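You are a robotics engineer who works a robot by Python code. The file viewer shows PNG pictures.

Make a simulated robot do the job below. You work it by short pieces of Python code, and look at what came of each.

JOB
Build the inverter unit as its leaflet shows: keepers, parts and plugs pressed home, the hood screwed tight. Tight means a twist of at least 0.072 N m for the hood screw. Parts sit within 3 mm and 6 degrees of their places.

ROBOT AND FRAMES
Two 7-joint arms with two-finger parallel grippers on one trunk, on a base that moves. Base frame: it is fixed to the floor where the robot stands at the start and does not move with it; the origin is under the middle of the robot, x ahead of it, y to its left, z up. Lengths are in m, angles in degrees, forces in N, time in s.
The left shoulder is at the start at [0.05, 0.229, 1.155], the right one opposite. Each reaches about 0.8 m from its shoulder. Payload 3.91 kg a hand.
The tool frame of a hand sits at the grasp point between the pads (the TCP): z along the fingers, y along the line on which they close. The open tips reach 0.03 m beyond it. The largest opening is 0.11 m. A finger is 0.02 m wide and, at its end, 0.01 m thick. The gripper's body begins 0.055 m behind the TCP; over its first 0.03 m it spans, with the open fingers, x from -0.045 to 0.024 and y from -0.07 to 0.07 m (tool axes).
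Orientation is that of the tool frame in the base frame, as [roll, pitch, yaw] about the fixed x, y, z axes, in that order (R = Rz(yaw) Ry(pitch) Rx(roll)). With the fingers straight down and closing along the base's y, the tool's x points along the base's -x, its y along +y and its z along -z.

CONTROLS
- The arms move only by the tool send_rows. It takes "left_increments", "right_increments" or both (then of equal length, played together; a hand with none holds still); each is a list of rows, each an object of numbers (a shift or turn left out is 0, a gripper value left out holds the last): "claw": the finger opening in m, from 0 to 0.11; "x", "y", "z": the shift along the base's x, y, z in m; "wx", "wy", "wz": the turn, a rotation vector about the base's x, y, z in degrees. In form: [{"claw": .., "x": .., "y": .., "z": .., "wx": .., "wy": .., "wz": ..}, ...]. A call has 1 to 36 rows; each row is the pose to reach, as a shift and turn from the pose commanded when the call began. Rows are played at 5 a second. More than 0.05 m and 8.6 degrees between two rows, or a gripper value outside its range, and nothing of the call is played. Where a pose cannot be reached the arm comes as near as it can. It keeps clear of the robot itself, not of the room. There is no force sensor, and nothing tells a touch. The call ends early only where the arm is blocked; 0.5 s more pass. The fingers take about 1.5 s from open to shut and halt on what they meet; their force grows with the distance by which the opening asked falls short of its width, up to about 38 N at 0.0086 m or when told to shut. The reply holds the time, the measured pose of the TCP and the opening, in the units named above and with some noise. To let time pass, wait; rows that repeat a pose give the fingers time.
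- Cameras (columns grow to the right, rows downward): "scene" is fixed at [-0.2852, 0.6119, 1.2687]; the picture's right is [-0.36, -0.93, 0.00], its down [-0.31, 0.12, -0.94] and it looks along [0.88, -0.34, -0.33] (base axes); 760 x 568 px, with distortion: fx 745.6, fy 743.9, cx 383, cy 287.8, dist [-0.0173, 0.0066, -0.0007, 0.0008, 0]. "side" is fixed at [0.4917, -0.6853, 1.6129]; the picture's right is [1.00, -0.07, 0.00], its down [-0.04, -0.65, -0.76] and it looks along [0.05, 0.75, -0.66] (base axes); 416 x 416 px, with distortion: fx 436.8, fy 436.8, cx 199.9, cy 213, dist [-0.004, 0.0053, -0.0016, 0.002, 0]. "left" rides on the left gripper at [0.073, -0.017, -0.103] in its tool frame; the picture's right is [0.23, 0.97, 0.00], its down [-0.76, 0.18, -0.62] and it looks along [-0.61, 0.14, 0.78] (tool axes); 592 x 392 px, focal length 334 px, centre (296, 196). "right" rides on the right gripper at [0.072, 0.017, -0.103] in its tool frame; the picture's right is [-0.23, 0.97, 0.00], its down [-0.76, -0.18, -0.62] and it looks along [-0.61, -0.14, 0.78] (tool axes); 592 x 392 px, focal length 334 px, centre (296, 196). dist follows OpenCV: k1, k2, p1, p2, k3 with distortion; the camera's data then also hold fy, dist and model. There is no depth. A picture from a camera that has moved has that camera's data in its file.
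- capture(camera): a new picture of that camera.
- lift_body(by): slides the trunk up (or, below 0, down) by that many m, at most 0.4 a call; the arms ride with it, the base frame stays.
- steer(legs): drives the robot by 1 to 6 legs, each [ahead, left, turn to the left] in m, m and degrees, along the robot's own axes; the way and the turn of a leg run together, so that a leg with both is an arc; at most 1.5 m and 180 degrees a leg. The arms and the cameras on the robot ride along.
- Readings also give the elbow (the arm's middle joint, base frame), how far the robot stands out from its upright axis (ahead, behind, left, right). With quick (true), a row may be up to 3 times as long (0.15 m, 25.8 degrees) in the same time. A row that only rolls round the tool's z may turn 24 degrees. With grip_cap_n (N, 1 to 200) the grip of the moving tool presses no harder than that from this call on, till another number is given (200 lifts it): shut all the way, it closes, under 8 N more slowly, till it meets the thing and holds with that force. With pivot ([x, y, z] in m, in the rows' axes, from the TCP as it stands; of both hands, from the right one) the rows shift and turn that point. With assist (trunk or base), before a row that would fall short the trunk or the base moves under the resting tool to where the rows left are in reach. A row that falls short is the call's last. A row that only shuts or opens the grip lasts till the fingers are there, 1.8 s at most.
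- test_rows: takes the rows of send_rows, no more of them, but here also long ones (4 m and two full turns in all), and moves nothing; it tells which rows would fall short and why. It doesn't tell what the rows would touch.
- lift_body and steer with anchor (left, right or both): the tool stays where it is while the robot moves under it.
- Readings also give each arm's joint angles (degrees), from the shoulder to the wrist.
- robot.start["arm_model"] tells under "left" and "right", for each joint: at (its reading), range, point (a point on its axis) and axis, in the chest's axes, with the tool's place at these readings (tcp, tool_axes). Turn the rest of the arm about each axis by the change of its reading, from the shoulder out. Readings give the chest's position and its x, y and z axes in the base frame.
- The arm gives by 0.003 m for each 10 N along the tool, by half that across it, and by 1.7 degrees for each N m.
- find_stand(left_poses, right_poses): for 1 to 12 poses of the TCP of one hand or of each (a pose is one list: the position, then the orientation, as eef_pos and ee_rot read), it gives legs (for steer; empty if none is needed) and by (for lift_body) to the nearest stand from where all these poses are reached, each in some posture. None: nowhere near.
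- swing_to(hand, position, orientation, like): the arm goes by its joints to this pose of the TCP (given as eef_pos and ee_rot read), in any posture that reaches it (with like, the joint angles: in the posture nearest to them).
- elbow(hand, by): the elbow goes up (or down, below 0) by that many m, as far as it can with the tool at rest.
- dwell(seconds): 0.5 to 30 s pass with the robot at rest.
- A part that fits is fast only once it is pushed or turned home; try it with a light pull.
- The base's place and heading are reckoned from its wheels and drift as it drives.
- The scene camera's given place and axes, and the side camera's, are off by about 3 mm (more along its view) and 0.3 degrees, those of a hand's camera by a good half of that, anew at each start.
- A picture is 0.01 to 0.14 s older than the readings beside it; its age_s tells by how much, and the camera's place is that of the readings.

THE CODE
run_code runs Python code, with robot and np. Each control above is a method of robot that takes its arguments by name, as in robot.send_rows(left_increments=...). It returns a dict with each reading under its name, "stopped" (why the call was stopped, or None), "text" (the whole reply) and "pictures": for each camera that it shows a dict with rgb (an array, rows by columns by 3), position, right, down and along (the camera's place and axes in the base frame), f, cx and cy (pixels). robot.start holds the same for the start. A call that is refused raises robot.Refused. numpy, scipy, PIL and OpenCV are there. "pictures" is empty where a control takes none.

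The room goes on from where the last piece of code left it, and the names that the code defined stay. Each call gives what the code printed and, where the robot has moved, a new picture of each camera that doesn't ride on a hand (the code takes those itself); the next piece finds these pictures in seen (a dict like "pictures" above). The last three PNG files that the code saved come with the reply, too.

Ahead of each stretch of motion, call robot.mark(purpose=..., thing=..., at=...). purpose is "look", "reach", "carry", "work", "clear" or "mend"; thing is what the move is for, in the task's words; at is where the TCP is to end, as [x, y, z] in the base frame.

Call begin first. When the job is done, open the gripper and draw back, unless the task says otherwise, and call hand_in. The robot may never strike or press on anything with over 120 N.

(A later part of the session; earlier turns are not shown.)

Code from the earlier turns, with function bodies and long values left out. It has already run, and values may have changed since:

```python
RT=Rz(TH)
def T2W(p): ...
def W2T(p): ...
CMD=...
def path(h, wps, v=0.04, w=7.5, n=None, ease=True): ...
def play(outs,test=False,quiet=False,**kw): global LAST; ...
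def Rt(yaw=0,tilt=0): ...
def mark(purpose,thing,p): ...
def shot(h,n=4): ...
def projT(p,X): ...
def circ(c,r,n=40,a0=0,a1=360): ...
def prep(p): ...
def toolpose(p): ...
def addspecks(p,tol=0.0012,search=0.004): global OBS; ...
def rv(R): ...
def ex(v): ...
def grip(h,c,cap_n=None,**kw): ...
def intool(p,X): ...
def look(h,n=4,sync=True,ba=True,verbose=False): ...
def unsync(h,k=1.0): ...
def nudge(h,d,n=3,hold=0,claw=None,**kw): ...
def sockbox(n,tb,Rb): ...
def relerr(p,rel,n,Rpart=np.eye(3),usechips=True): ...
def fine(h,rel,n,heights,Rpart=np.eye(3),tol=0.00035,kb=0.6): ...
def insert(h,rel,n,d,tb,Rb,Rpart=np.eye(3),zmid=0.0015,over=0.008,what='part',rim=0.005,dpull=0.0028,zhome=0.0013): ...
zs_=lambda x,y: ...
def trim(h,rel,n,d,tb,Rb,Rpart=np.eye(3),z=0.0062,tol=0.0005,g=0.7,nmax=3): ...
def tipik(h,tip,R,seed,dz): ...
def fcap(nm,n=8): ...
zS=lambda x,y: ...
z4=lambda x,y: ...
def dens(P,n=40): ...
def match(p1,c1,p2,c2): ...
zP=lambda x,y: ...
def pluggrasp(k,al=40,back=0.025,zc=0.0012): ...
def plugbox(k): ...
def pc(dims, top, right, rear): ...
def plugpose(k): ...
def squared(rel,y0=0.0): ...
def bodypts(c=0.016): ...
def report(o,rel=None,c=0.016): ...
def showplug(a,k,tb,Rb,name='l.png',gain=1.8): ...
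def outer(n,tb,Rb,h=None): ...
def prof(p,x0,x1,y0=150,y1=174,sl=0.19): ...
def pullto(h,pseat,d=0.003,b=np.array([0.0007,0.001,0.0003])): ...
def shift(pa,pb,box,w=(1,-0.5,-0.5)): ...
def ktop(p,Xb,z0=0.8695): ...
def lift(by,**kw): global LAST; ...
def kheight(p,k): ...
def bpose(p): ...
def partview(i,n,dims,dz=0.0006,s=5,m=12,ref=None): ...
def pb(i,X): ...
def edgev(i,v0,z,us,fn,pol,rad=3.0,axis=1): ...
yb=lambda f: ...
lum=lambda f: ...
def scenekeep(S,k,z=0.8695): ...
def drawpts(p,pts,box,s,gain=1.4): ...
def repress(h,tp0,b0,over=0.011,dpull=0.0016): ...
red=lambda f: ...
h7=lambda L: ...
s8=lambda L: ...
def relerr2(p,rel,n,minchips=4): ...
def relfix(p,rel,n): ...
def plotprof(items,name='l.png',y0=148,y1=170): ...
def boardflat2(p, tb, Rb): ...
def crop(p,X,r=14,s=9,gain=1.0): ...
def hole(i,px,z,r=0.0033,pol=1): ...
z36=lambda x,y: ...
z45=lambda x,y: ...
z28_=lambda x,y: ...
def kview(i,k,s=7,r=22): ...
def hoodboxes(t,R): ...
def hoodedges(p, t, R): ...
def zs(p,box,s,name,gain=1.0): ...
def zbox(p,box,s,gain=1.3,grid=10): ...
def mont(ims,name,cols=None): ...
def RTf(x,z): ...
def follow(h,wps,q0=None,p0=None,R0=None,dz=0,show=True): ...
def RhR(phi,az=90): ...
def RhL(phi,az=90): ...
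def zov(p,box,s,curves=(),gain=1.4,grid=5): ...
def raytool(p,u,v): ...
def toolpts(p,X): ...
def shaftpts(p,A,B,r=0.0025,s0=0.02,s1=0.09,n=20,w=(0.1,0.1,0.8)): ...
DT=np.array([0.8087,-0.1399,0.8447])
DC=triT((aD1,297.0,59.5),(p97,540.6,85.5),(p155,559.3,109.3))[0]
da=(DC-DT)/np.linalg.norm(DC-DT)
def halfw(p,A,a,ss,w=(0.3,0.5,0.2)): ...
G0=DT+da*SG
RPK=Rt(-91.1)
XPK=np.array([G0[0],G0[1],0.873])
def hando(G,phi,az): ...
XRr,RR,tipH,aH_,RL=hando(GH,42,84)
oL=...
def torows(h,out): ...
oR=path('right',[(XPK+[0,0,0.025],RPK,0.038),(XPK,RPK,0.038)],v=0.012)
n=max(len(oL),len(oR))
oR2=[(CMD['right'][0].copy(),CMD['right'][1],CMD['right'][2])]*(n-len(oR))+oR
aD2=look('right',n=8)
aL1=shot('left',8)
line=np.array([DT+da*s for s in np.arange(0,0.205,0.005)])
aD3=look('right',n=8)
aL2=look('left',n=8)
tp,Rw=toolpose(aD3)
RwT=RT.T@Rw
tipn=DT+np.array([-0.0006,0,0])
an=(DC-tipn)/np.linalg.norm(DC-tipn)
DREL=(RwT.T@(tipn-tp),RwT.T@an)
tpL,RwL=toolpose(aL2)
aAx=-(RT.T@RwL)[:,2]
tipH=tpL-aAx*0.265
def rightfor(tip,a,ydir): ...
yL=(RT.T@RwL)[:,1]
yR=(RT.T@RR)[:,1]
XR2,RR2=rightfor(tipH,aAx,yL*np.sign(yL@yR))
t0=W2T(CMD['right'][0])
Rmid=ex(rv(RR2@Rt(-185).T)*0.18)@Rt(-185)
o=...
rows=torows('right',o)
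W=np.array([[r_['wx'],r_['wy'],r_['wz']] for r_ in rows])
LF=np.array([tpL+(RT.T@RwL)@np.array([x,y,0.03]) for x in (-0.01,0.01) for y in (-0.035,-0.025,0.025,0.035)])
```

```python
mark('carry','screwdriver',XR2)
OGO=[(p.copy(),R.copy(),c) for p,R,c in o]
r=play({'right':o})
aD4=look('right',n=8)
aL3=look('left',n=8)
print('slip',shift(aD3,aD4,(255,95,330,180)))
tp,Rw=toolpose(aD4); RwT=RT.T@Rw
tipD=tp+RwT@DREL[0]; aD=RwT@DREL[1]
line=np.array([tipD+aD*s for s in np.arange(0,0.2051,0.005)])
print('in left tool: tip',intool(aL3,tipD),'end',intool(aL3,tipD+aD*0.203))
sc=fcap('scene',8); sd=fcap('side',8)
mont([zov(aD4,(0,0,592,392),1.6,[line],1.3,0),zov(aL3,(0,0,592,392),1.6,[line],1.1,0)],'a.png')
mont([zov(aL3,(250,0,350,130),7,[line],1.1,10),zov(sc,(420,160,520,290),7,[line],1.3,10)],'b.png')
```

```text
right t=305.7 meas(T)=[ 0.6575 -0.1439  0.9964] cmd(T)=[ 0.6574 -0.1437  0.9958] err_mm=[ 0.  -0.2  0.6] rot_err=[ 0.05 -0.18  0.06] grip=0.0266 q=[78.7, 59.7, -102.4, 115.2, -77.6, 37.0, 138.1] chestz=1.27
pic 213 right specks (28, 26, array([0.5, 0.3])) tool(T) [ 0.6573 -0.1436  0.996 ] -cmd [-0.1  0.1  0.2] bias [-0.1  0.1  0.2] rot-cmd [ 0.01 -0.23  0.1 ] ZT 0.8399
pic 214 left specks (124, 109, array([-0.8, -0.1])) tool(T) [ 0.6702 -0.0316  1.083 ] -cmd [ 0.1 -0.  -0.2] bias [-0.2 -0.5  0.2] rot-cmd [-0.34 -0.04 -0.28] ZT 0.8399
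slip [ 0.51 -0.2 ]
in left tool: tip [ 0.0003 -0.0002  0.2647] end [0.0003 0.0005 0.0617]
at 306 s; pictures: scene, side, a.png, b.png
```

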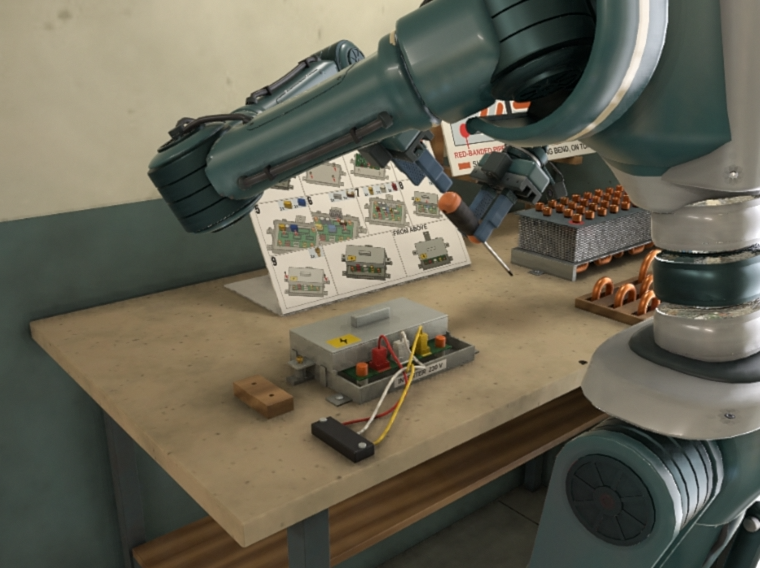

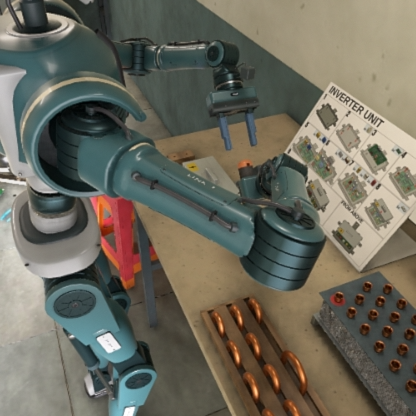

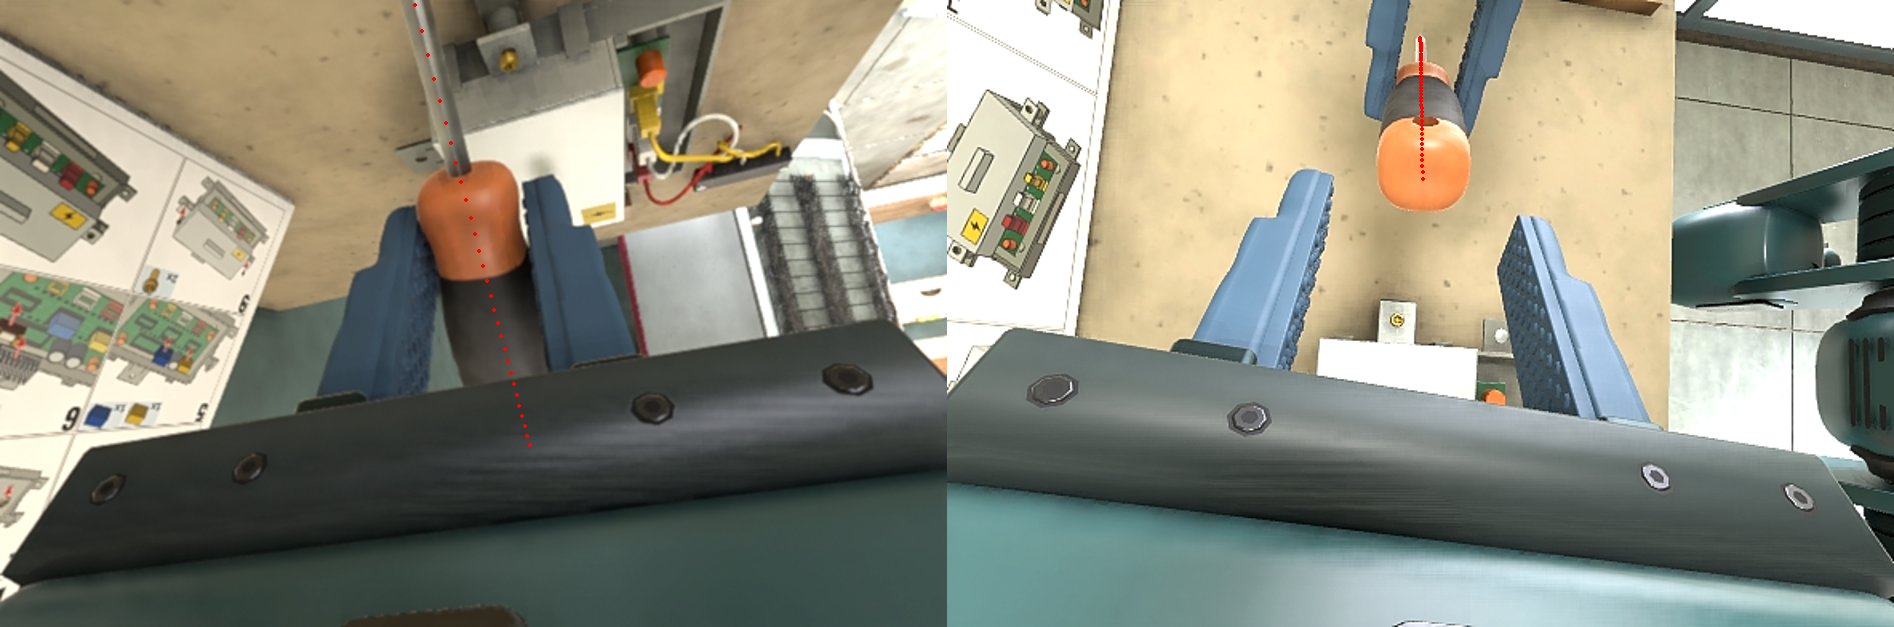

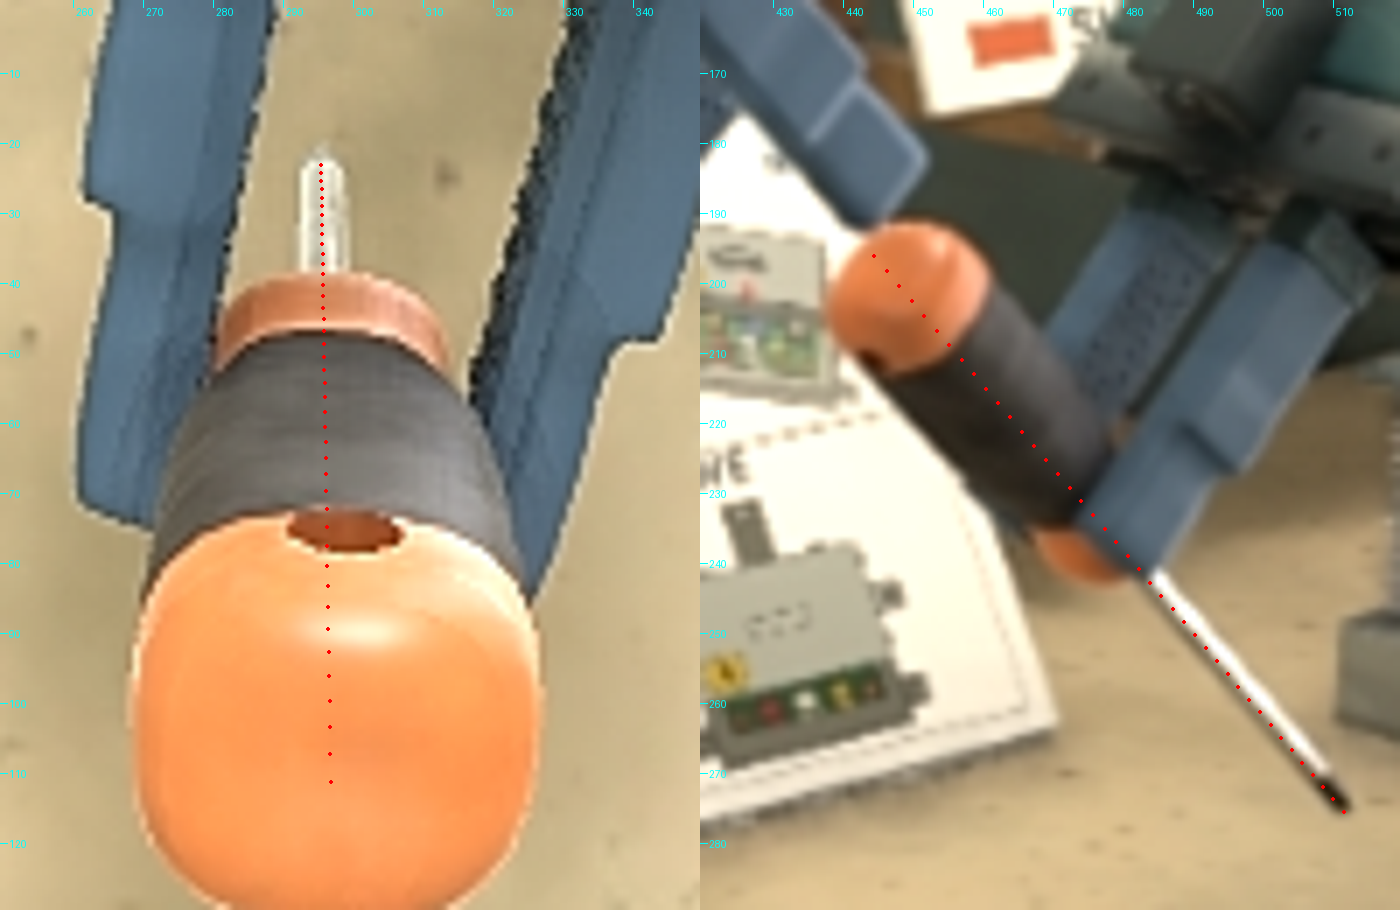

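```python
SL=0.177
XL2=tipD+aD*SL
zl_=-aD; xl_=(RT.T@RL)[:,0]
RL2=RTf(xl_,zl_)
RLc=ex(-rv(toolpose(aL3)[1]@CMD['left'][1].T)*0.5)@RL2
print(np.degrees(rv(RL2@CMD['left'][1].T)),np.degrees(rv(RLc@CMD['left'][1].T)))
mark('reach','screwdriver',XL2)
o=path('left',[(XL2,RLc,0.042)],v=0.022)
r=play({'left':o})
aL4=look('left',n=8); aD5=look('right',n=8)
tp,Rw=toolpose(aD5); RwT=RT.T@Rw
tipD=tp+RwT@DREL[0]; aD=RwT@DREL[1]
line=np.array([tipD+aD*s for s in np.arange(0,0.2051,0.005)])
print('in left tool: tip',intool(aL4,tipD),'s=.17',intool(aL4,tipD+aD*0.17))
sc=fcap('scene',8)
mont([zov(aL4,(220,20,380,250),4,[line],1.0,10),zov(sc,(420,160,520,290),7,[line],1.3,10)],'b.png')
```

```text
[-0.3166 -0.1296  0.0528] [-0.1627 -0.0583  0.1922]
left t=307.3 meas(T)=[ 0.6631 -0.0933  1.0229] cmd(T)=[ 0.6631 -0.0928  1.0206] err_mm=[-0.  -0.5  2.3] rot_err=[-0.29 -0.01 -0.14] grip=0.0429 q=[54.9, 21.2, -67.9, 99.4, 80.3, -62.4, 148.9] chestz=1.27
pic 215 left specks (99, 92, array([-0.8,  1. ])) tool(T) [ 0.6634 -0.0929  1.0219] -cmd [ 0.3 -0.1  1.3] bias [ 0.1 -0.6  1.5] rot-cmd [-0.23  0.02 -0.23] ZT 0.8399
pic 216 right specks (27, 27, array([-0.9, -1.2])) tool(T) [ 0.6575 -0.1435  0.9969] -cmd [0.2 0.1 0.9] bias [0.1 0.1 1.1] rot-cmd [-0.   -0.26  0.2 ] ZT 0.8399
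in left tool: tip [-0.0006 -0.0003  0.1772] s=.17 [-0.0004  0.0002  0.0072]
at 307 s; pictures: scene, side, b.png
```

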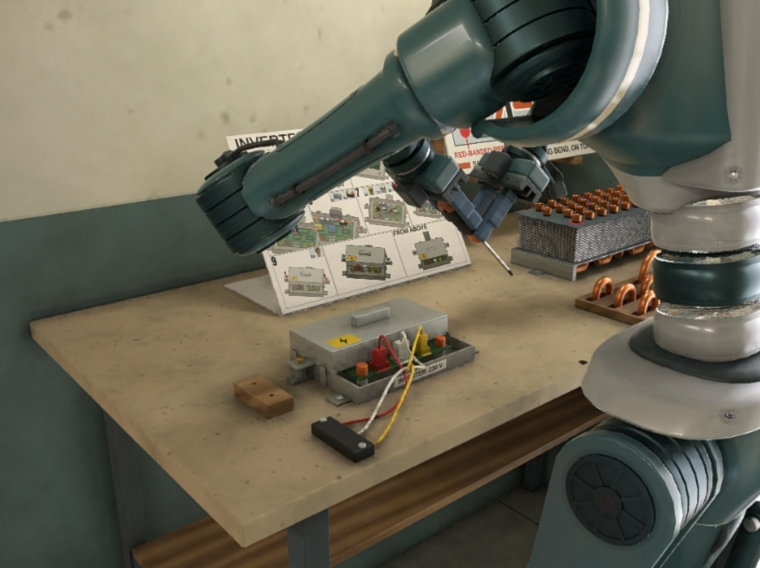

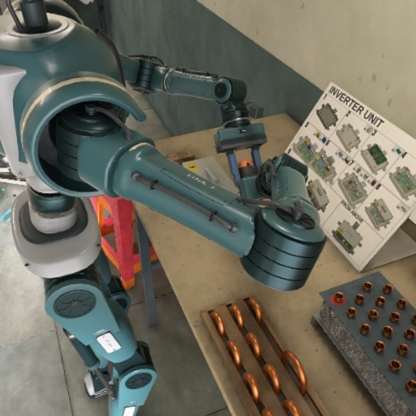

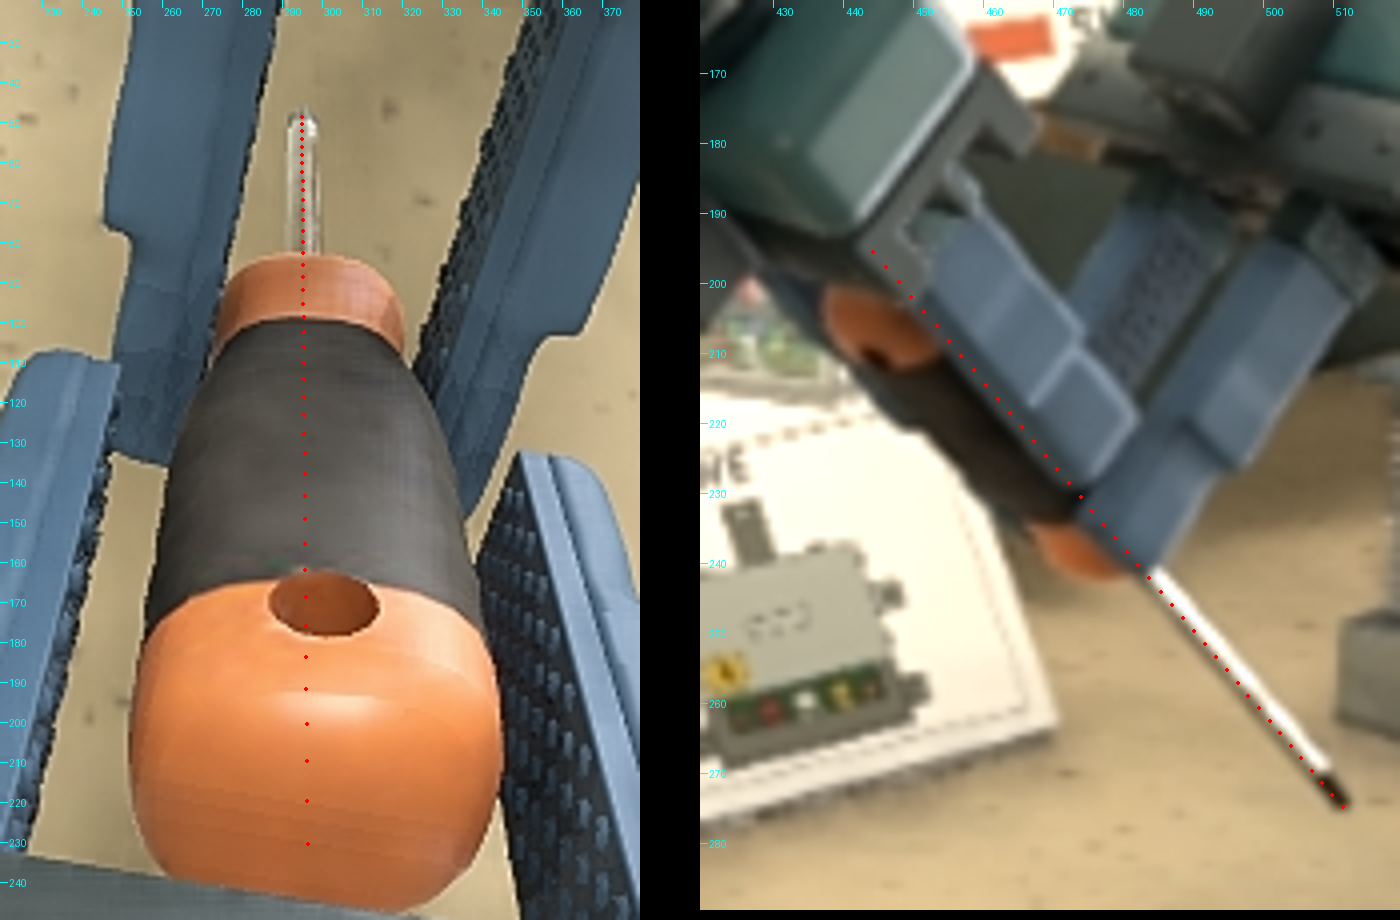

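```python
r=grip('left',0.0,200)
aL5=look('left',n=8,sync=False); aD6=look('right',n=8,sync=False)
print('tip shift left cam',shift(aL4,aL5,(285,40,305,75),w=(0,0,1)),'right cam',shift(aD5,aD6,(255,95,330,180)))
HANDO={'L':toolpose(aL5),'R':toolpose(aD6)}
```

```text
left t=307.8 meas(T)=[ 0.6626 -0.0934  1.0227] cmd(T)=[ 0.6634 -0.0929  1.0219] err_mm=[-0.8 -0.6  0.8] rot_err=[-0.29 -0.01 -0.14] grip=0.0328 q=[54.9, 21.2, -68.0, 99.4, 80.3, -62.4, 148.9] chestz=1.27
pic 217 left specks (102, 97, array([-0.9,  1. ])) tool(T) [ 0.6628 -0.093   1.0218] -cmd [-0.6 -0.2 -0.1] bias [-0.5 -0.8  1.4] rot-cmd [-0.21  0.04 -0.26] ZT 0.8400
pic 218 right specks (27, 27, array([-0.5, -0.6])) tool(T) [ 0.658  -0.1436  0.9968] -cmd [ 0.5 -0.1 -0.1] bias [0.5 0.1 1. ] rot-cmd [-0.01 -0.26  0.1 ] ZT 0.8400
tip shift left cam [-1.41 -0.54] right cam [0.   0.01]
at 308 s; pictures: scene, side
```

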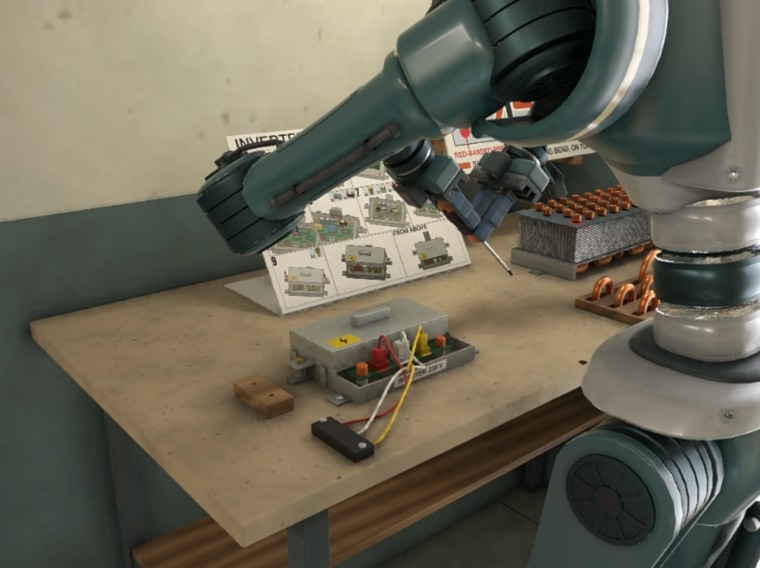

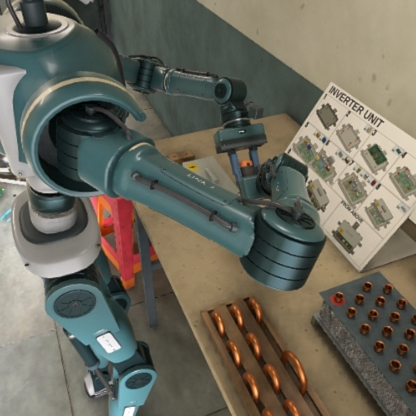

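```python
tp,Rw=toolpose(aD6); RwT=RT.T@Rw
tipD=tp+RwT@DREL[0]; aD=RwT@DREL[1]
LT=intool(aL5,tipD); LH=intool(aL5,tipD+aD*0.177); print(LT,LH)
r=grip('right',0.05)
aL6=look('left',n=8,sync=False)
print('tip shift left cam',shift(aL5,aL6,(283,40,305,75),w=(0,0,1)))
sR=np.array([0.6518,-0.040,0.8722])
RV=Rt(75)
XV=sR+[0,0,0.009]-(RT.T@RV)@LT
unsync('left');unsync('right')
t0=W2T(CMD['left'][0]); R0=CMD['left'][1]
oL=path('left',[(t0*0.4+XV*0.6+[0,0,0.016],ex(rv(RV@R0.T)*0.55)@R0,None),(XV+[0,0,0.008],ex(rv(RV@R0.T)*0.97)@R0,None),(XV,RV,None)],v=0.02,w=6)
tR=W2T(CMD['right'][0])
PARK=np.array([0.655,-0.135,0.94])
oR=path('right',[(tR+[0,-0.008,-0.02],None,None),(PARK,None,None)],v=0.012)
oR=[(CMD['right'][0].copy(),CMD['right'][1],0.05)]*(len(oL)-len(oR))+oR
for (p,R,c),(p2,R2,c2) in zip(oL,oR):
    tip=W2T(p)+(RT.T@R)@LT; g=W2T(p)+(RT.T@R)@(LT*0.31)
    print(W2T(p).round(3),'tip',tip.round(3),'collar in right tool',((RT.T@R2).T@(g-W2T(p2))).round(3),'tip in right',((RT.T@R2).T@(tip-W2T(p2))).round(3))
r=play({'left':oL,'right':oR},test=True)
```

```text
[-0.0006 -0.0013  0.1771] [-0.0005 -0.0009  0.0001]
right t=308.6 meas(T)=[ 0.6579 -0.1431  0.9972] cmd(T)=[ 0.6575 -0.1435  0.9969] err_mm=[0.4 0.5 0.3] rot_err=[0.17 0.04 0.16] grip=0.0498 q=[78.7, 59.7, -102.3, 115.1, -77.1, 37.2, 137.9] chestz=1.27
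pic 219 left specks (89, 83, array([-0.3,  0.9])) tool(T) [ 0.6636 -0.0931  1.0215] -cmd [ 0.2 -0.2 -0.4] bias [ 0.3 -0.8  1.2] rot-cmd [-0.14  0.01 -0.22] ZT 0.8400
tip shift left cam [0.01 0.08]
[ 0.663 -0.09   1.024] tip [ 0.652 -0.208  0.893] collar in right tool [-0.005  0.     0.02 ] tip in right [ 0.117 -0.001  0.034]
[ 0.661 -0.083  1.035] tip [ 0.65  -0.19   0.894] collar in right tool [-0.017  0.003  0.022] tip in right [0.103 0.002 0.045]
[ 0.659 -0.076  1.044] tip [ 0.649 -0.17   0.894] collar in right tool [-0.03   0.006  0.024] tip in right [0.087 0.005 0.058]
[ 0.658 -0.07   1.052] tip [ 0.648 -0.149  0.894] collar in right tool [-0.046  0.008  0.026] tip in right [0.068 0.009 0.071]
[ 0.656 -0.063  1.058] tip [ 0.648 -0.127  0.893] collar in right tool [-0.066  0.011  0.026] tip in right [0.043 0.012 0.082]
[ 0.654 -0.056  1.061] tip [ 0.648 -0.105  0.891] collar in right tool [-0.083  0.014  0.026] tip in right [0.02  0.014 0.091]
[ 0.652 -0.048  1.064] tip [ 0.648 -0.081  0.89 ] collar in right tool [-0.099  0.016  0.024] tip in right [-0.002  0.016  0.099]
[ 0.651 -0.042  1.066] tip [ 0.649 -0.059  0.889] collar in right tool [-0.111  0.017  0.02 ] tip in right [-0.022  0.017  0.103]
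[ 0.65  -0.04   1.065] tip [ 0.651 -0.043  0.888] collar in right tool [-0.116  0.016  0.013] tip in right [-0.034  0.015  0.104]
[ 0.65  -0.04   1.058] tip [ 0.652 -0.04   0.881] collar in right tool [-0.112  0.015  0.015] tip in right [-0.031  0.014  0.106]
every row is in reach
at 309 s; pictures: scene, side
```

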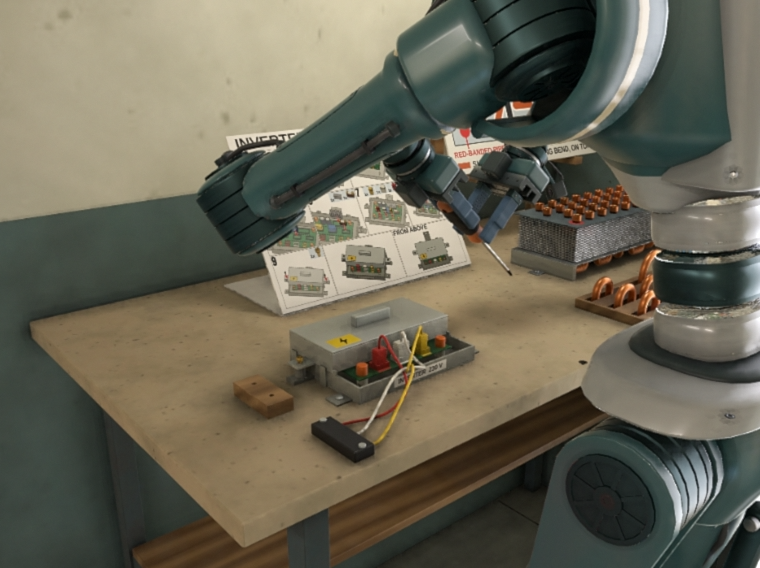

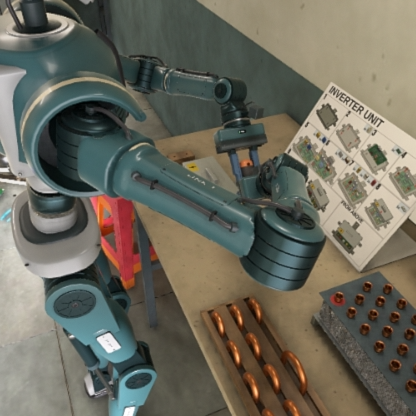

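```python
mark('carry','screwdriver',XV)
r=play({'left':oL,'right':oR})
aL7=look('left',n=8); aD7=look('right',n=8)
print('tip shift left cam',shift(aL6,aL7,(270,80,325,110)))
tipW=toolpts(aL7,LT)[0]; print('tip',tipW,'screw',sR)
line=toolpts(aL7,[LT+(LH-LT)*s/0.177 for s in np.arange(0,0.1,0.005)])
q=projT(aD7,sR)[0].round().astype(int); print(q)
mont([zov(aD7,(0,0,592,392),1.6,[],1.3,0),zov(aL7,(0,0,592,392),1.6,[],1.1,0)],'a.png')
mont([zov(aL7,(275,20,315,80),14,[line,circ(sR,0.0035,24)],1.0,5),zov(aD7,(q[0]-25,q[1]-20,q[0]+25,q[1]+40),14,[line,circ(sR,0.0035,24)],1.6,5)],'b.png')
```

```text
left t=311.1 meas(T)=[ 0.6494 -0.0413  1.0575] cmd(T)=[ 0.6503 -0.0403  1.0583] err_mm=[-0.9 -1.  -0.8] rot_err=[-0.15 -0.17 -0.1 ] grip=0.0327 q=[78.0, 11.1, -81.1, 98.9, 79.1, -98.0, 160.6] chestz=1.2719
right t=311.1 meas(T)=[ 0.6543 -0.1343  0.9415] cmd(T)=[ 0.655 -0.135  0.94 ] err_mm=[-0.7  0.7  1.5] rot_err=[0.17 0.04 0.06] grip=0.0498 q=[73.5, 55.2, -106.1, 110.0, -79.6, 30.3, 135.3] chestz=1.2719
pic 220 left specks (112, 88, array([-0.1, -0.1])) tool(T) [ 0.6496 -0.0418  1.0584] -cmd [-0.7 -1.6  0.2] bias [-0.7 -1.6  0.2] rot-cmd [-0.23 -0.18 -0.16] ZT 0.8400
pic 221 right specks (35, 32, array([-0.4, -0.8])) tool(T) [ 0.6551 -0.1345  0.9403] -cmd [0.1 0.5 0.3] bias [0.1 0.5 0.3] rot-cmd [0.16 0.03 0.09] ZT 0.8400
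tip shift left cam [-0.16  0.24]
tip [ 0.6516 -0.0423  0.8814] screw [ 0.6518 -0.04    0.8722]
[325 106]
at 311 s; pictures: scene, side, a.png, b.png
```

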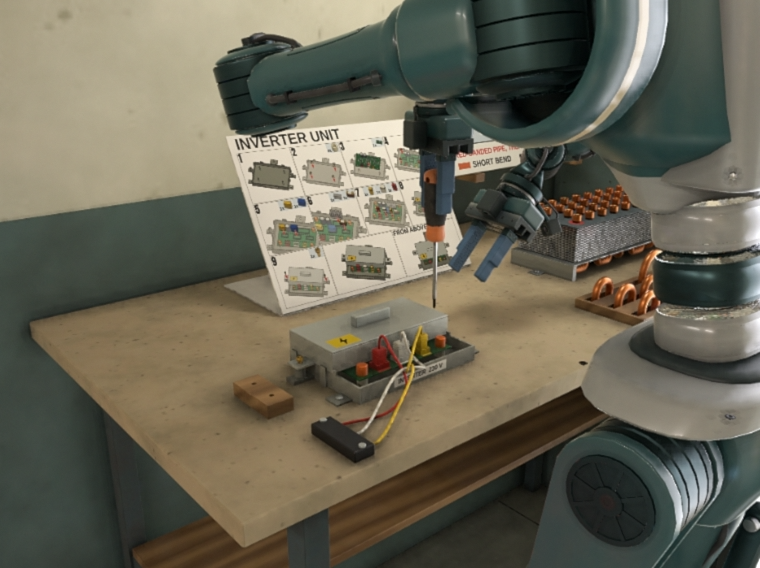

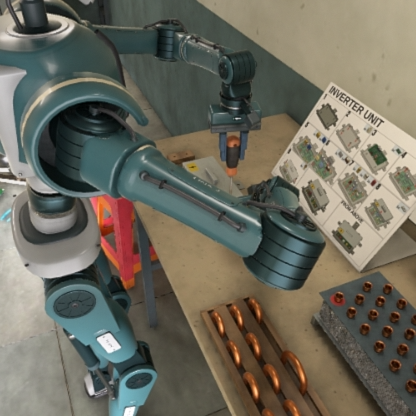

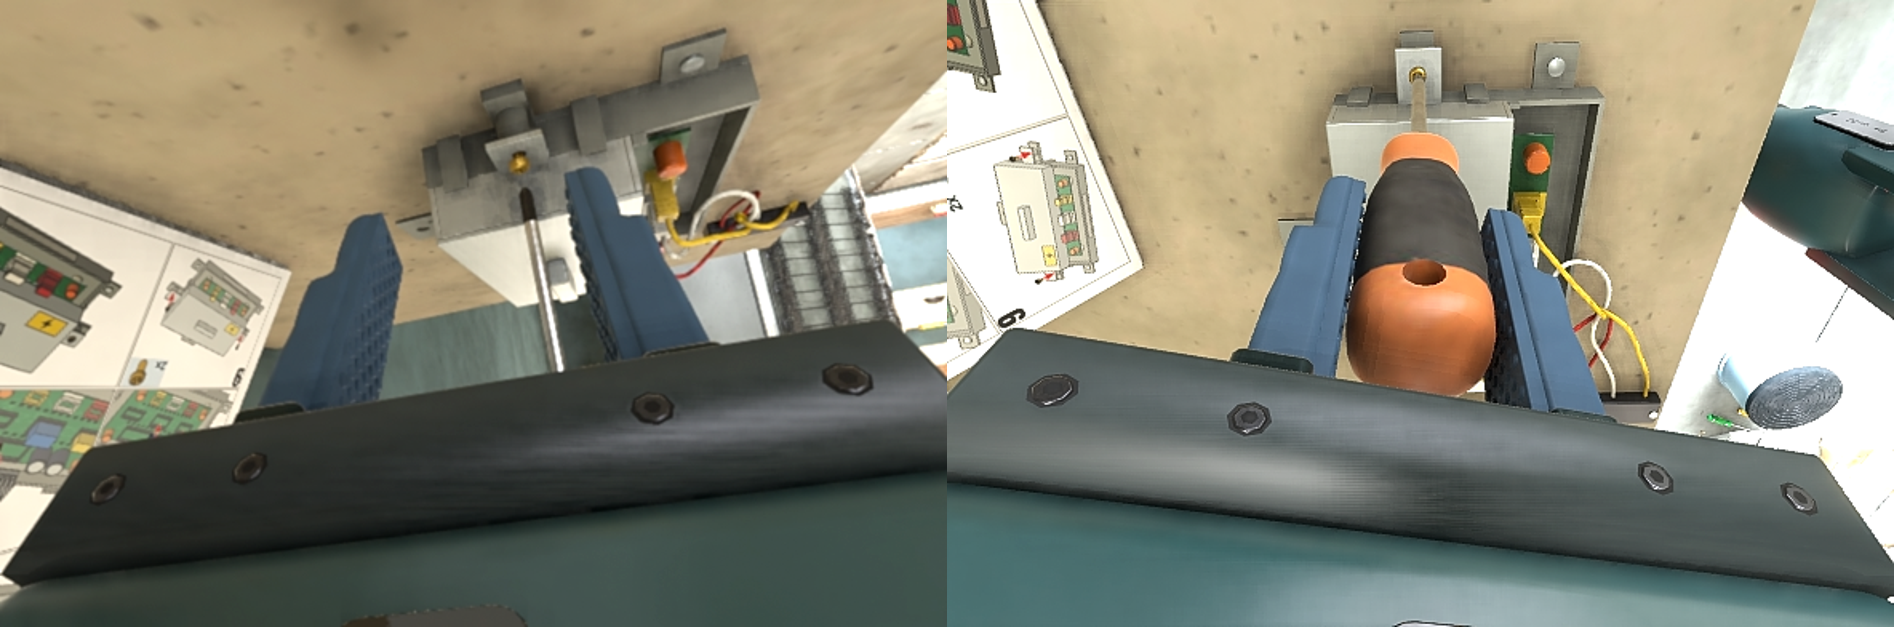

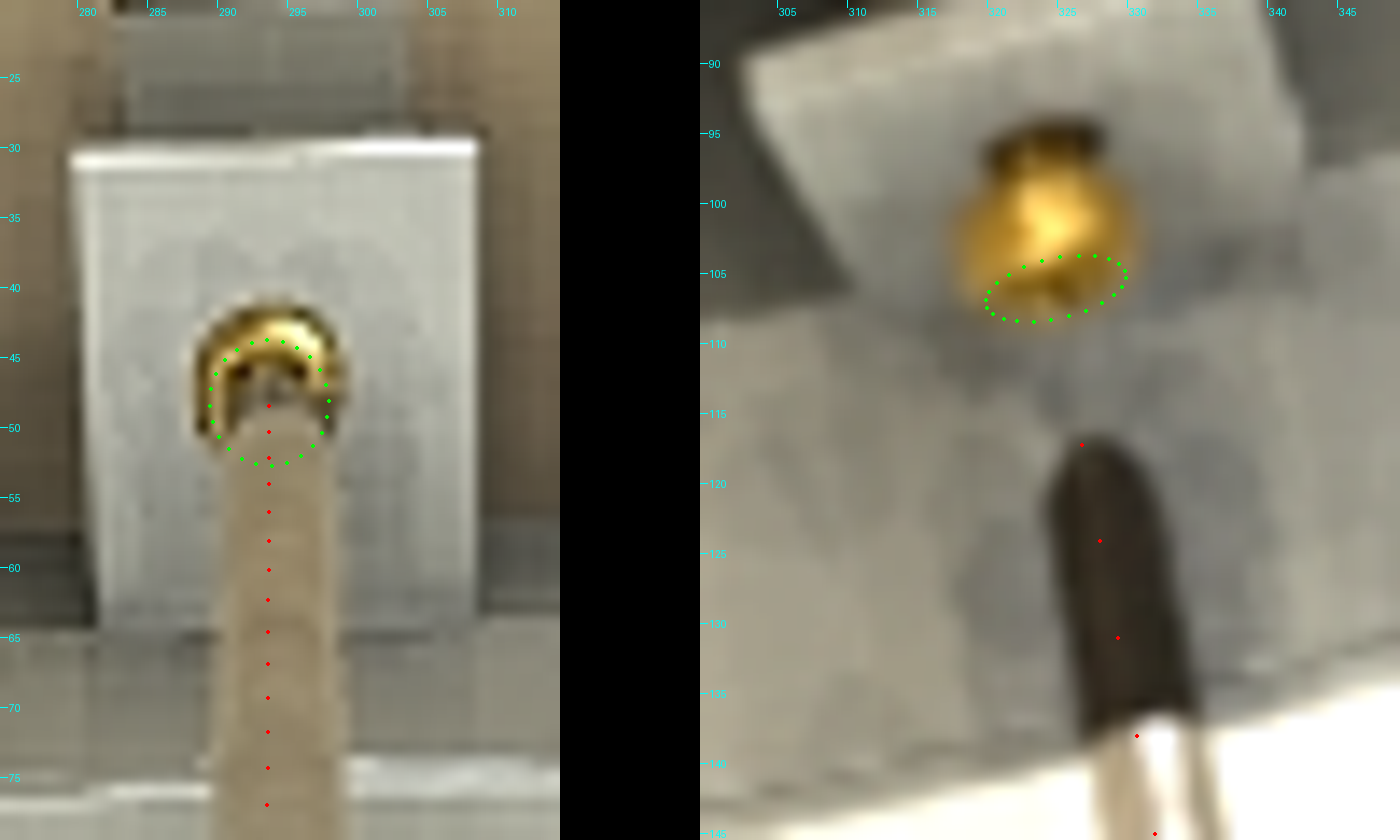

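```python
aL7b=look('left',n=24,sync=False); aD7b=look('right',n=24,sync=False)
sc=fcap('scene',16)
def ringT(p,c,r,n=24): return toolpts(p,circ(np.array(c),r,n))
ax=lambda s:LT+(LH-LT)*s/0.177
mont([zov(aL7b,(280,35,310,65),28,[],1.0,5),zov(aL7b,(280,35,310,65),28,[ringT(aL7b,ax(0.0155),0.003),ringT(aL7b,ax(0.004),0.0027),toolpts(aL7b,ax(0))],1.0,5)],'a.png')
line=toolpts(aL7b,[ax(s) for s in np.arange(0,0.1,0.005)])
hc=[[0.6523+0.048*a+0.1*b*0.009,0.0756+0.1*b,0.8905] for a,b in ((1,-1),(-1,-1))]
mont([zov(sc,(405,230,465,320),10,[line,np.array(hc)],1.2,5),zov(aD7b,(310,105,345,150),20,[],2.2,5)],'b.png')
```

```text
pic 222 left specks (116, 102, array([-0., -0.])) tool(T) [ 0.6496 -0.0418  1.0584] -cmd [-0. -0. -0.] bias [-0.7 -1.6  0.2] rot-cmd [-0.22 -0.19 -0.16] ZT 0.8400
pic 223 right specks (34, 34, array([-0.4, -0.8])) tool(T) [ 0.6551 -0.1345  0.9403] -cmd [ 0. -0.  0.] bias [0.1 0.5 0.3] rot-cmd [0.16 0.04 0.09] ZT 0.8400
at 311 s; pictures: a.png, b.png
```

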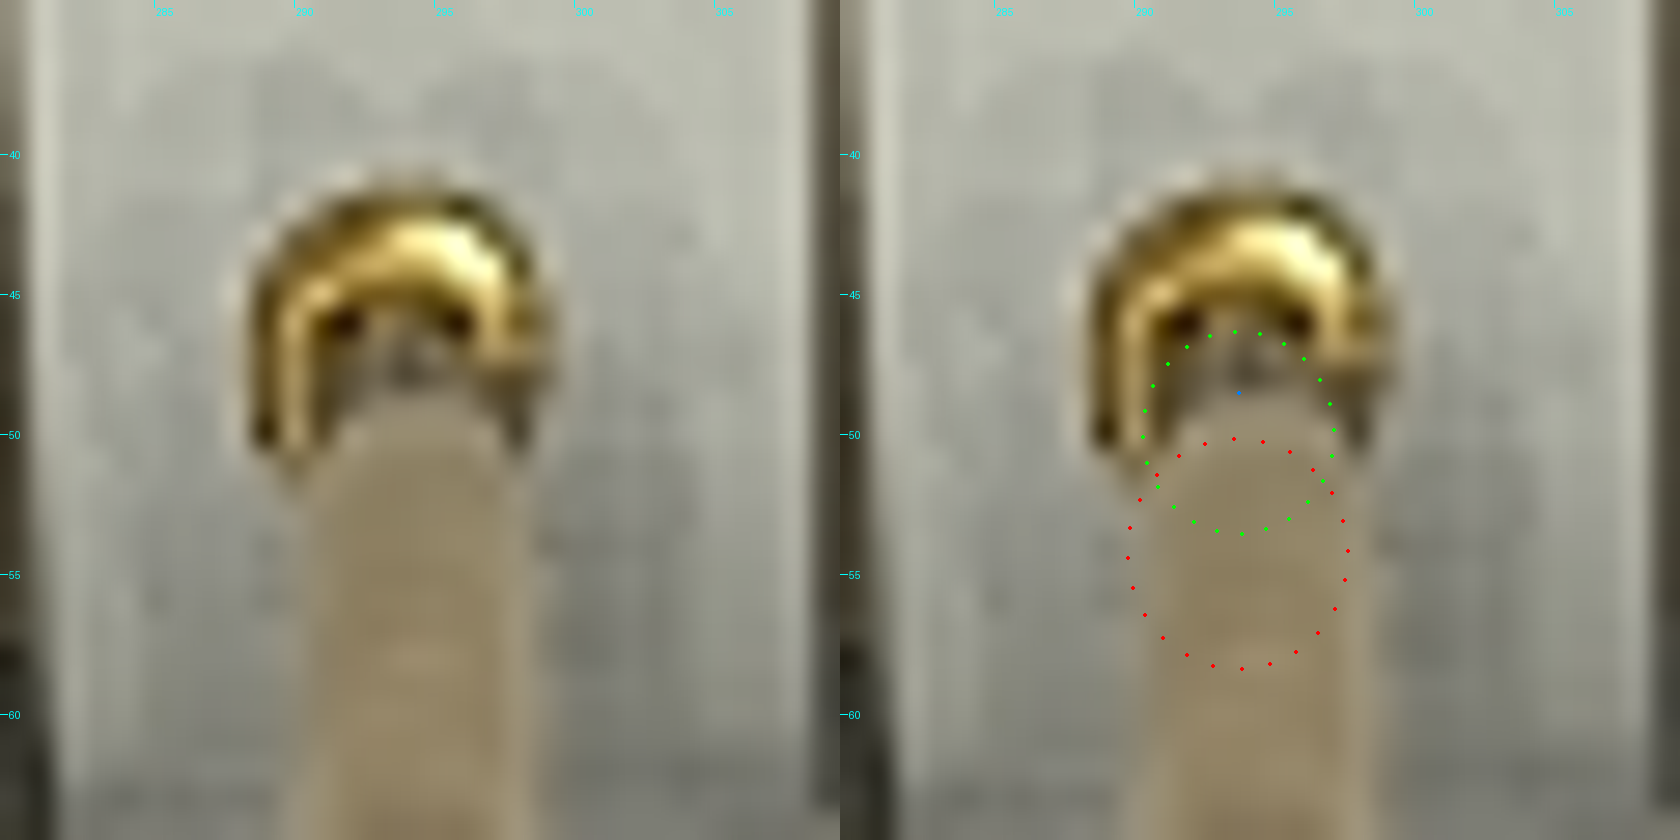

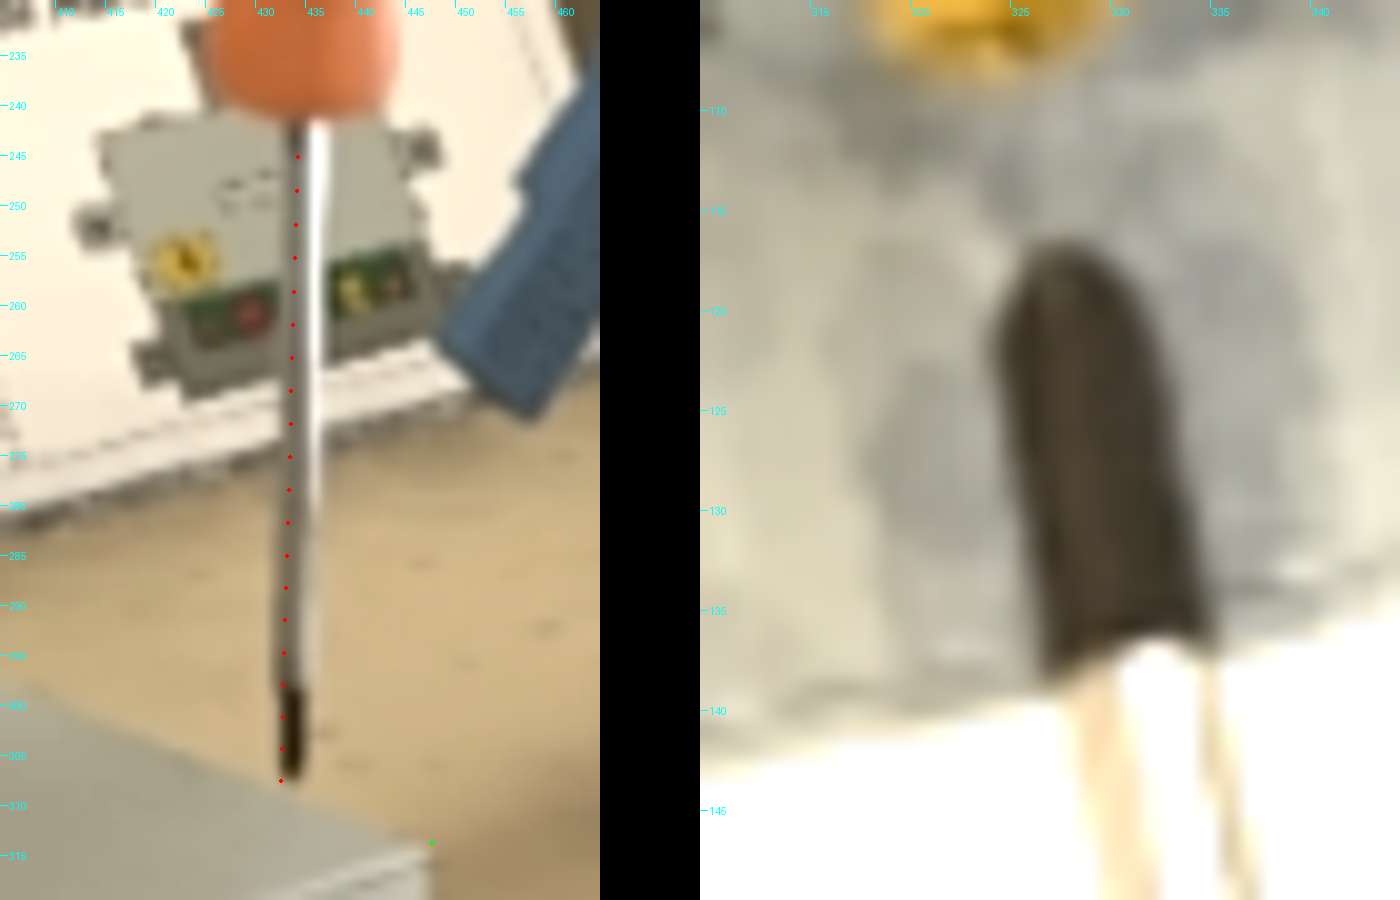

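```python
LT=np.array([0.0006,-0.0011,0.1773]); LH=np.array([0.0003,0.0,0.0003])
sR=np.array([0.6518,-0.040,0.8722])
tipW=toolpts(aL7b,LT)[0]; d=sR+[0,0,0.0022]-tipW; print(d)
mark('work','hood screw',toolpose(aL7b)[0]+d-[0,0,0.005])
r=nudge('left',d*[1,0.92,1],n=4)
def view(tag='',sync=True,n=8,S=None):
    global pl,pr
    S=sR if S is None else S
    pl=look('left',n=n,sync=sync); pr=look('right',n=n,sync=False)
    tipW=toolpts(pl,LT)[0]; print(tag,'tip',tipW,'-screw',((tipW-S)*1000).round(1))
    ax=lambda s:LT+(LH-LT)*s/0.177
    line=toolpts(pl,[ax(s) for s in np.arange(0,0.03,0.005)])
    mont([zov(pl,(278,30,312,70),20,[ringT(pl,ax(0.0155),0.003)],1.0,5),zov(pr,(305,88,345,128),20,[line],1.7,5)],'b.png')
view()
```

```text
[ 0.0007  0.0034 -0.0067]
left t=312.2 meas(T)=[ 0.6509 -0.0366  1.051 ] cmd(T)=[ 0.6503 -0.0387  1.0517] err_mm=[ 0.6  2.1 -0.7] rot_err=[-0.12 -0.07 -0.1 ] grip=0.0327 q=[77.4, 12.0, -81.4, 99.2, 78.5, -97.5, 160.0] chestz=1.2719
pic 224 left specks (110, 90, array([ 0.2, -0. ])) tool(T) [ 0.6511 -0.0374  1.0524] -cmd [0.8 1.4 0.7] bias [ 0.1 -0.2  0.9] rot-cmd [-0.18 -0.19 -0.18] ZT 0.8400
pic 225 right specks (34, 34, array([-0.3, -0.7])) tool(T) [ 0.6551 -0.1348  0.9406] -cmd [ 0.  -0.3  0.3] bias [0.1 0.2 0.6] rot-cmd [0.11 0.   0.1 ] ZT 0.8400
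 tip [ 0.6526 -0.0388  0.8751] -screw [0.8 1.2 2.9]
at 312 s; pictures: scene, side, b.png
```

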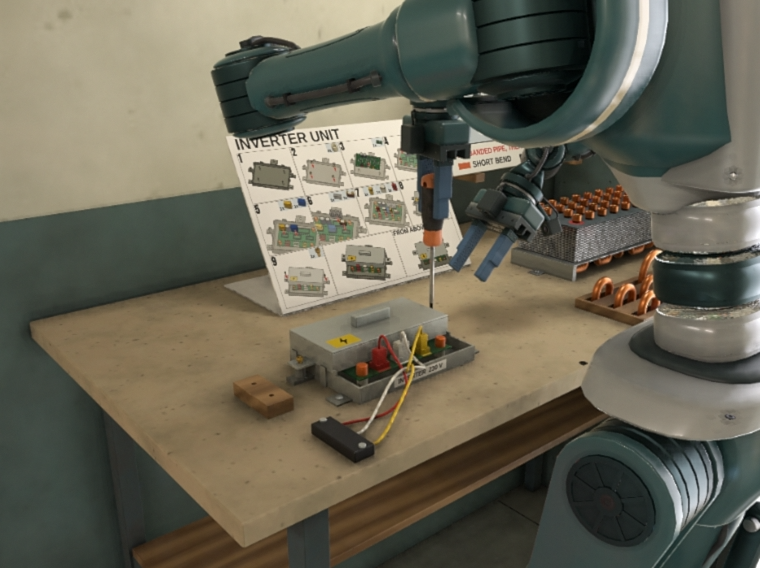

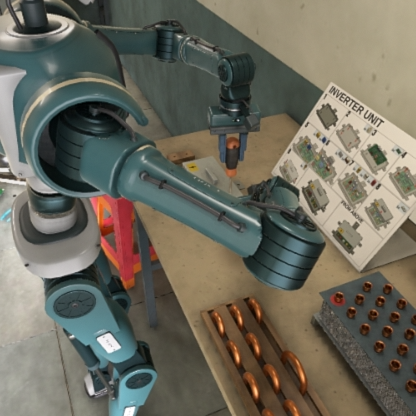

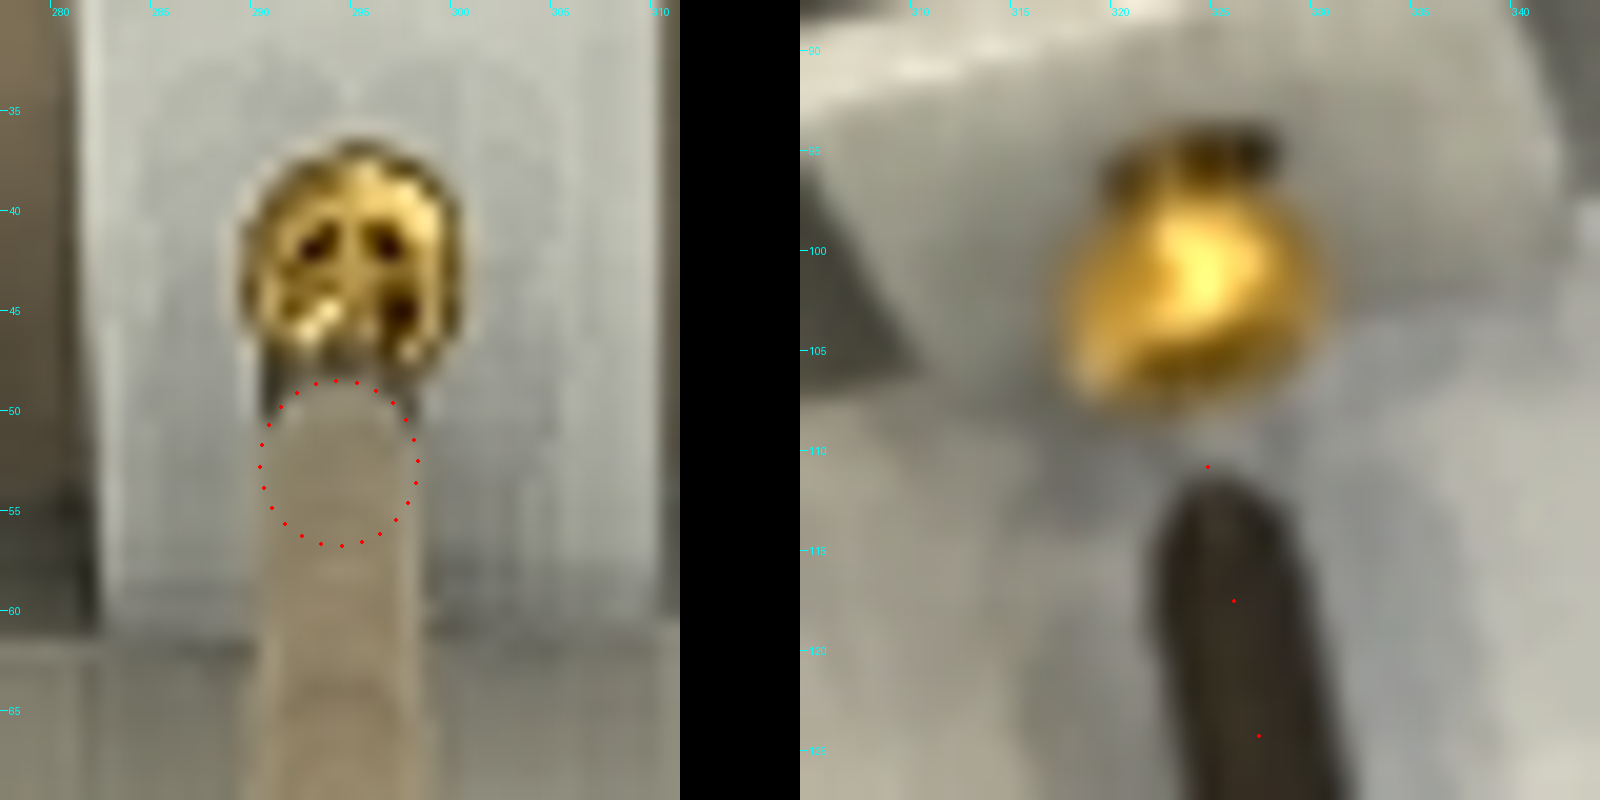

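```python
t0=W2T(CMD['left'][0]);R0=CMD['left'][1]
o=[(T2W(t0+d_),R0,0.0) for d_ in np.array([[-0.0004,-0.0009,-0.001],[-0.0005,-0.001,-0.0028],[-0.0005,-0.001,-0.0048]])]
r=play({'left':o})
view()
```

```text
left t=313.2 meas(T)=[ 0.6499 -0.0394  1.0484] cmd(T)=[ 0.6506 -0.0384  1.0476] err_mm=[-0.7 -1.1  0.8] rot_err=[-0.03 -0.1  -0.1 ] grip=0.0327 q=[77.0, 11.7, -81.8, 99.0, 77.9, -97.1, 160.1] chestz=1.2719
pic 226 left specks (119, 99, array([0.9, 0.2])) tool(T) [ 0.6505 -0.0389  1.0474] -cmd [-0.1 -0.6 -0.2] bias [-0.  -0.8  0.7] rot-cmd [-0.07 -0.2  -0.17] ZT 0.8400
pic 227 right specks (36, 34, array([-0.4, -0.7])) tool(T) [ 0.6551 -0.1348  0.9406] -cmd [-0.  -0.3  0.3] bias [0.1 0.2 0.6] rot-cmd [0.12 0.02 0.1 ] ZT 0.8400
 tip [ 0.652  -0.04    0.8701] -screw [ 0.2  0.  -2.1]
at 313 s; pictures: scene, side, b.png
```

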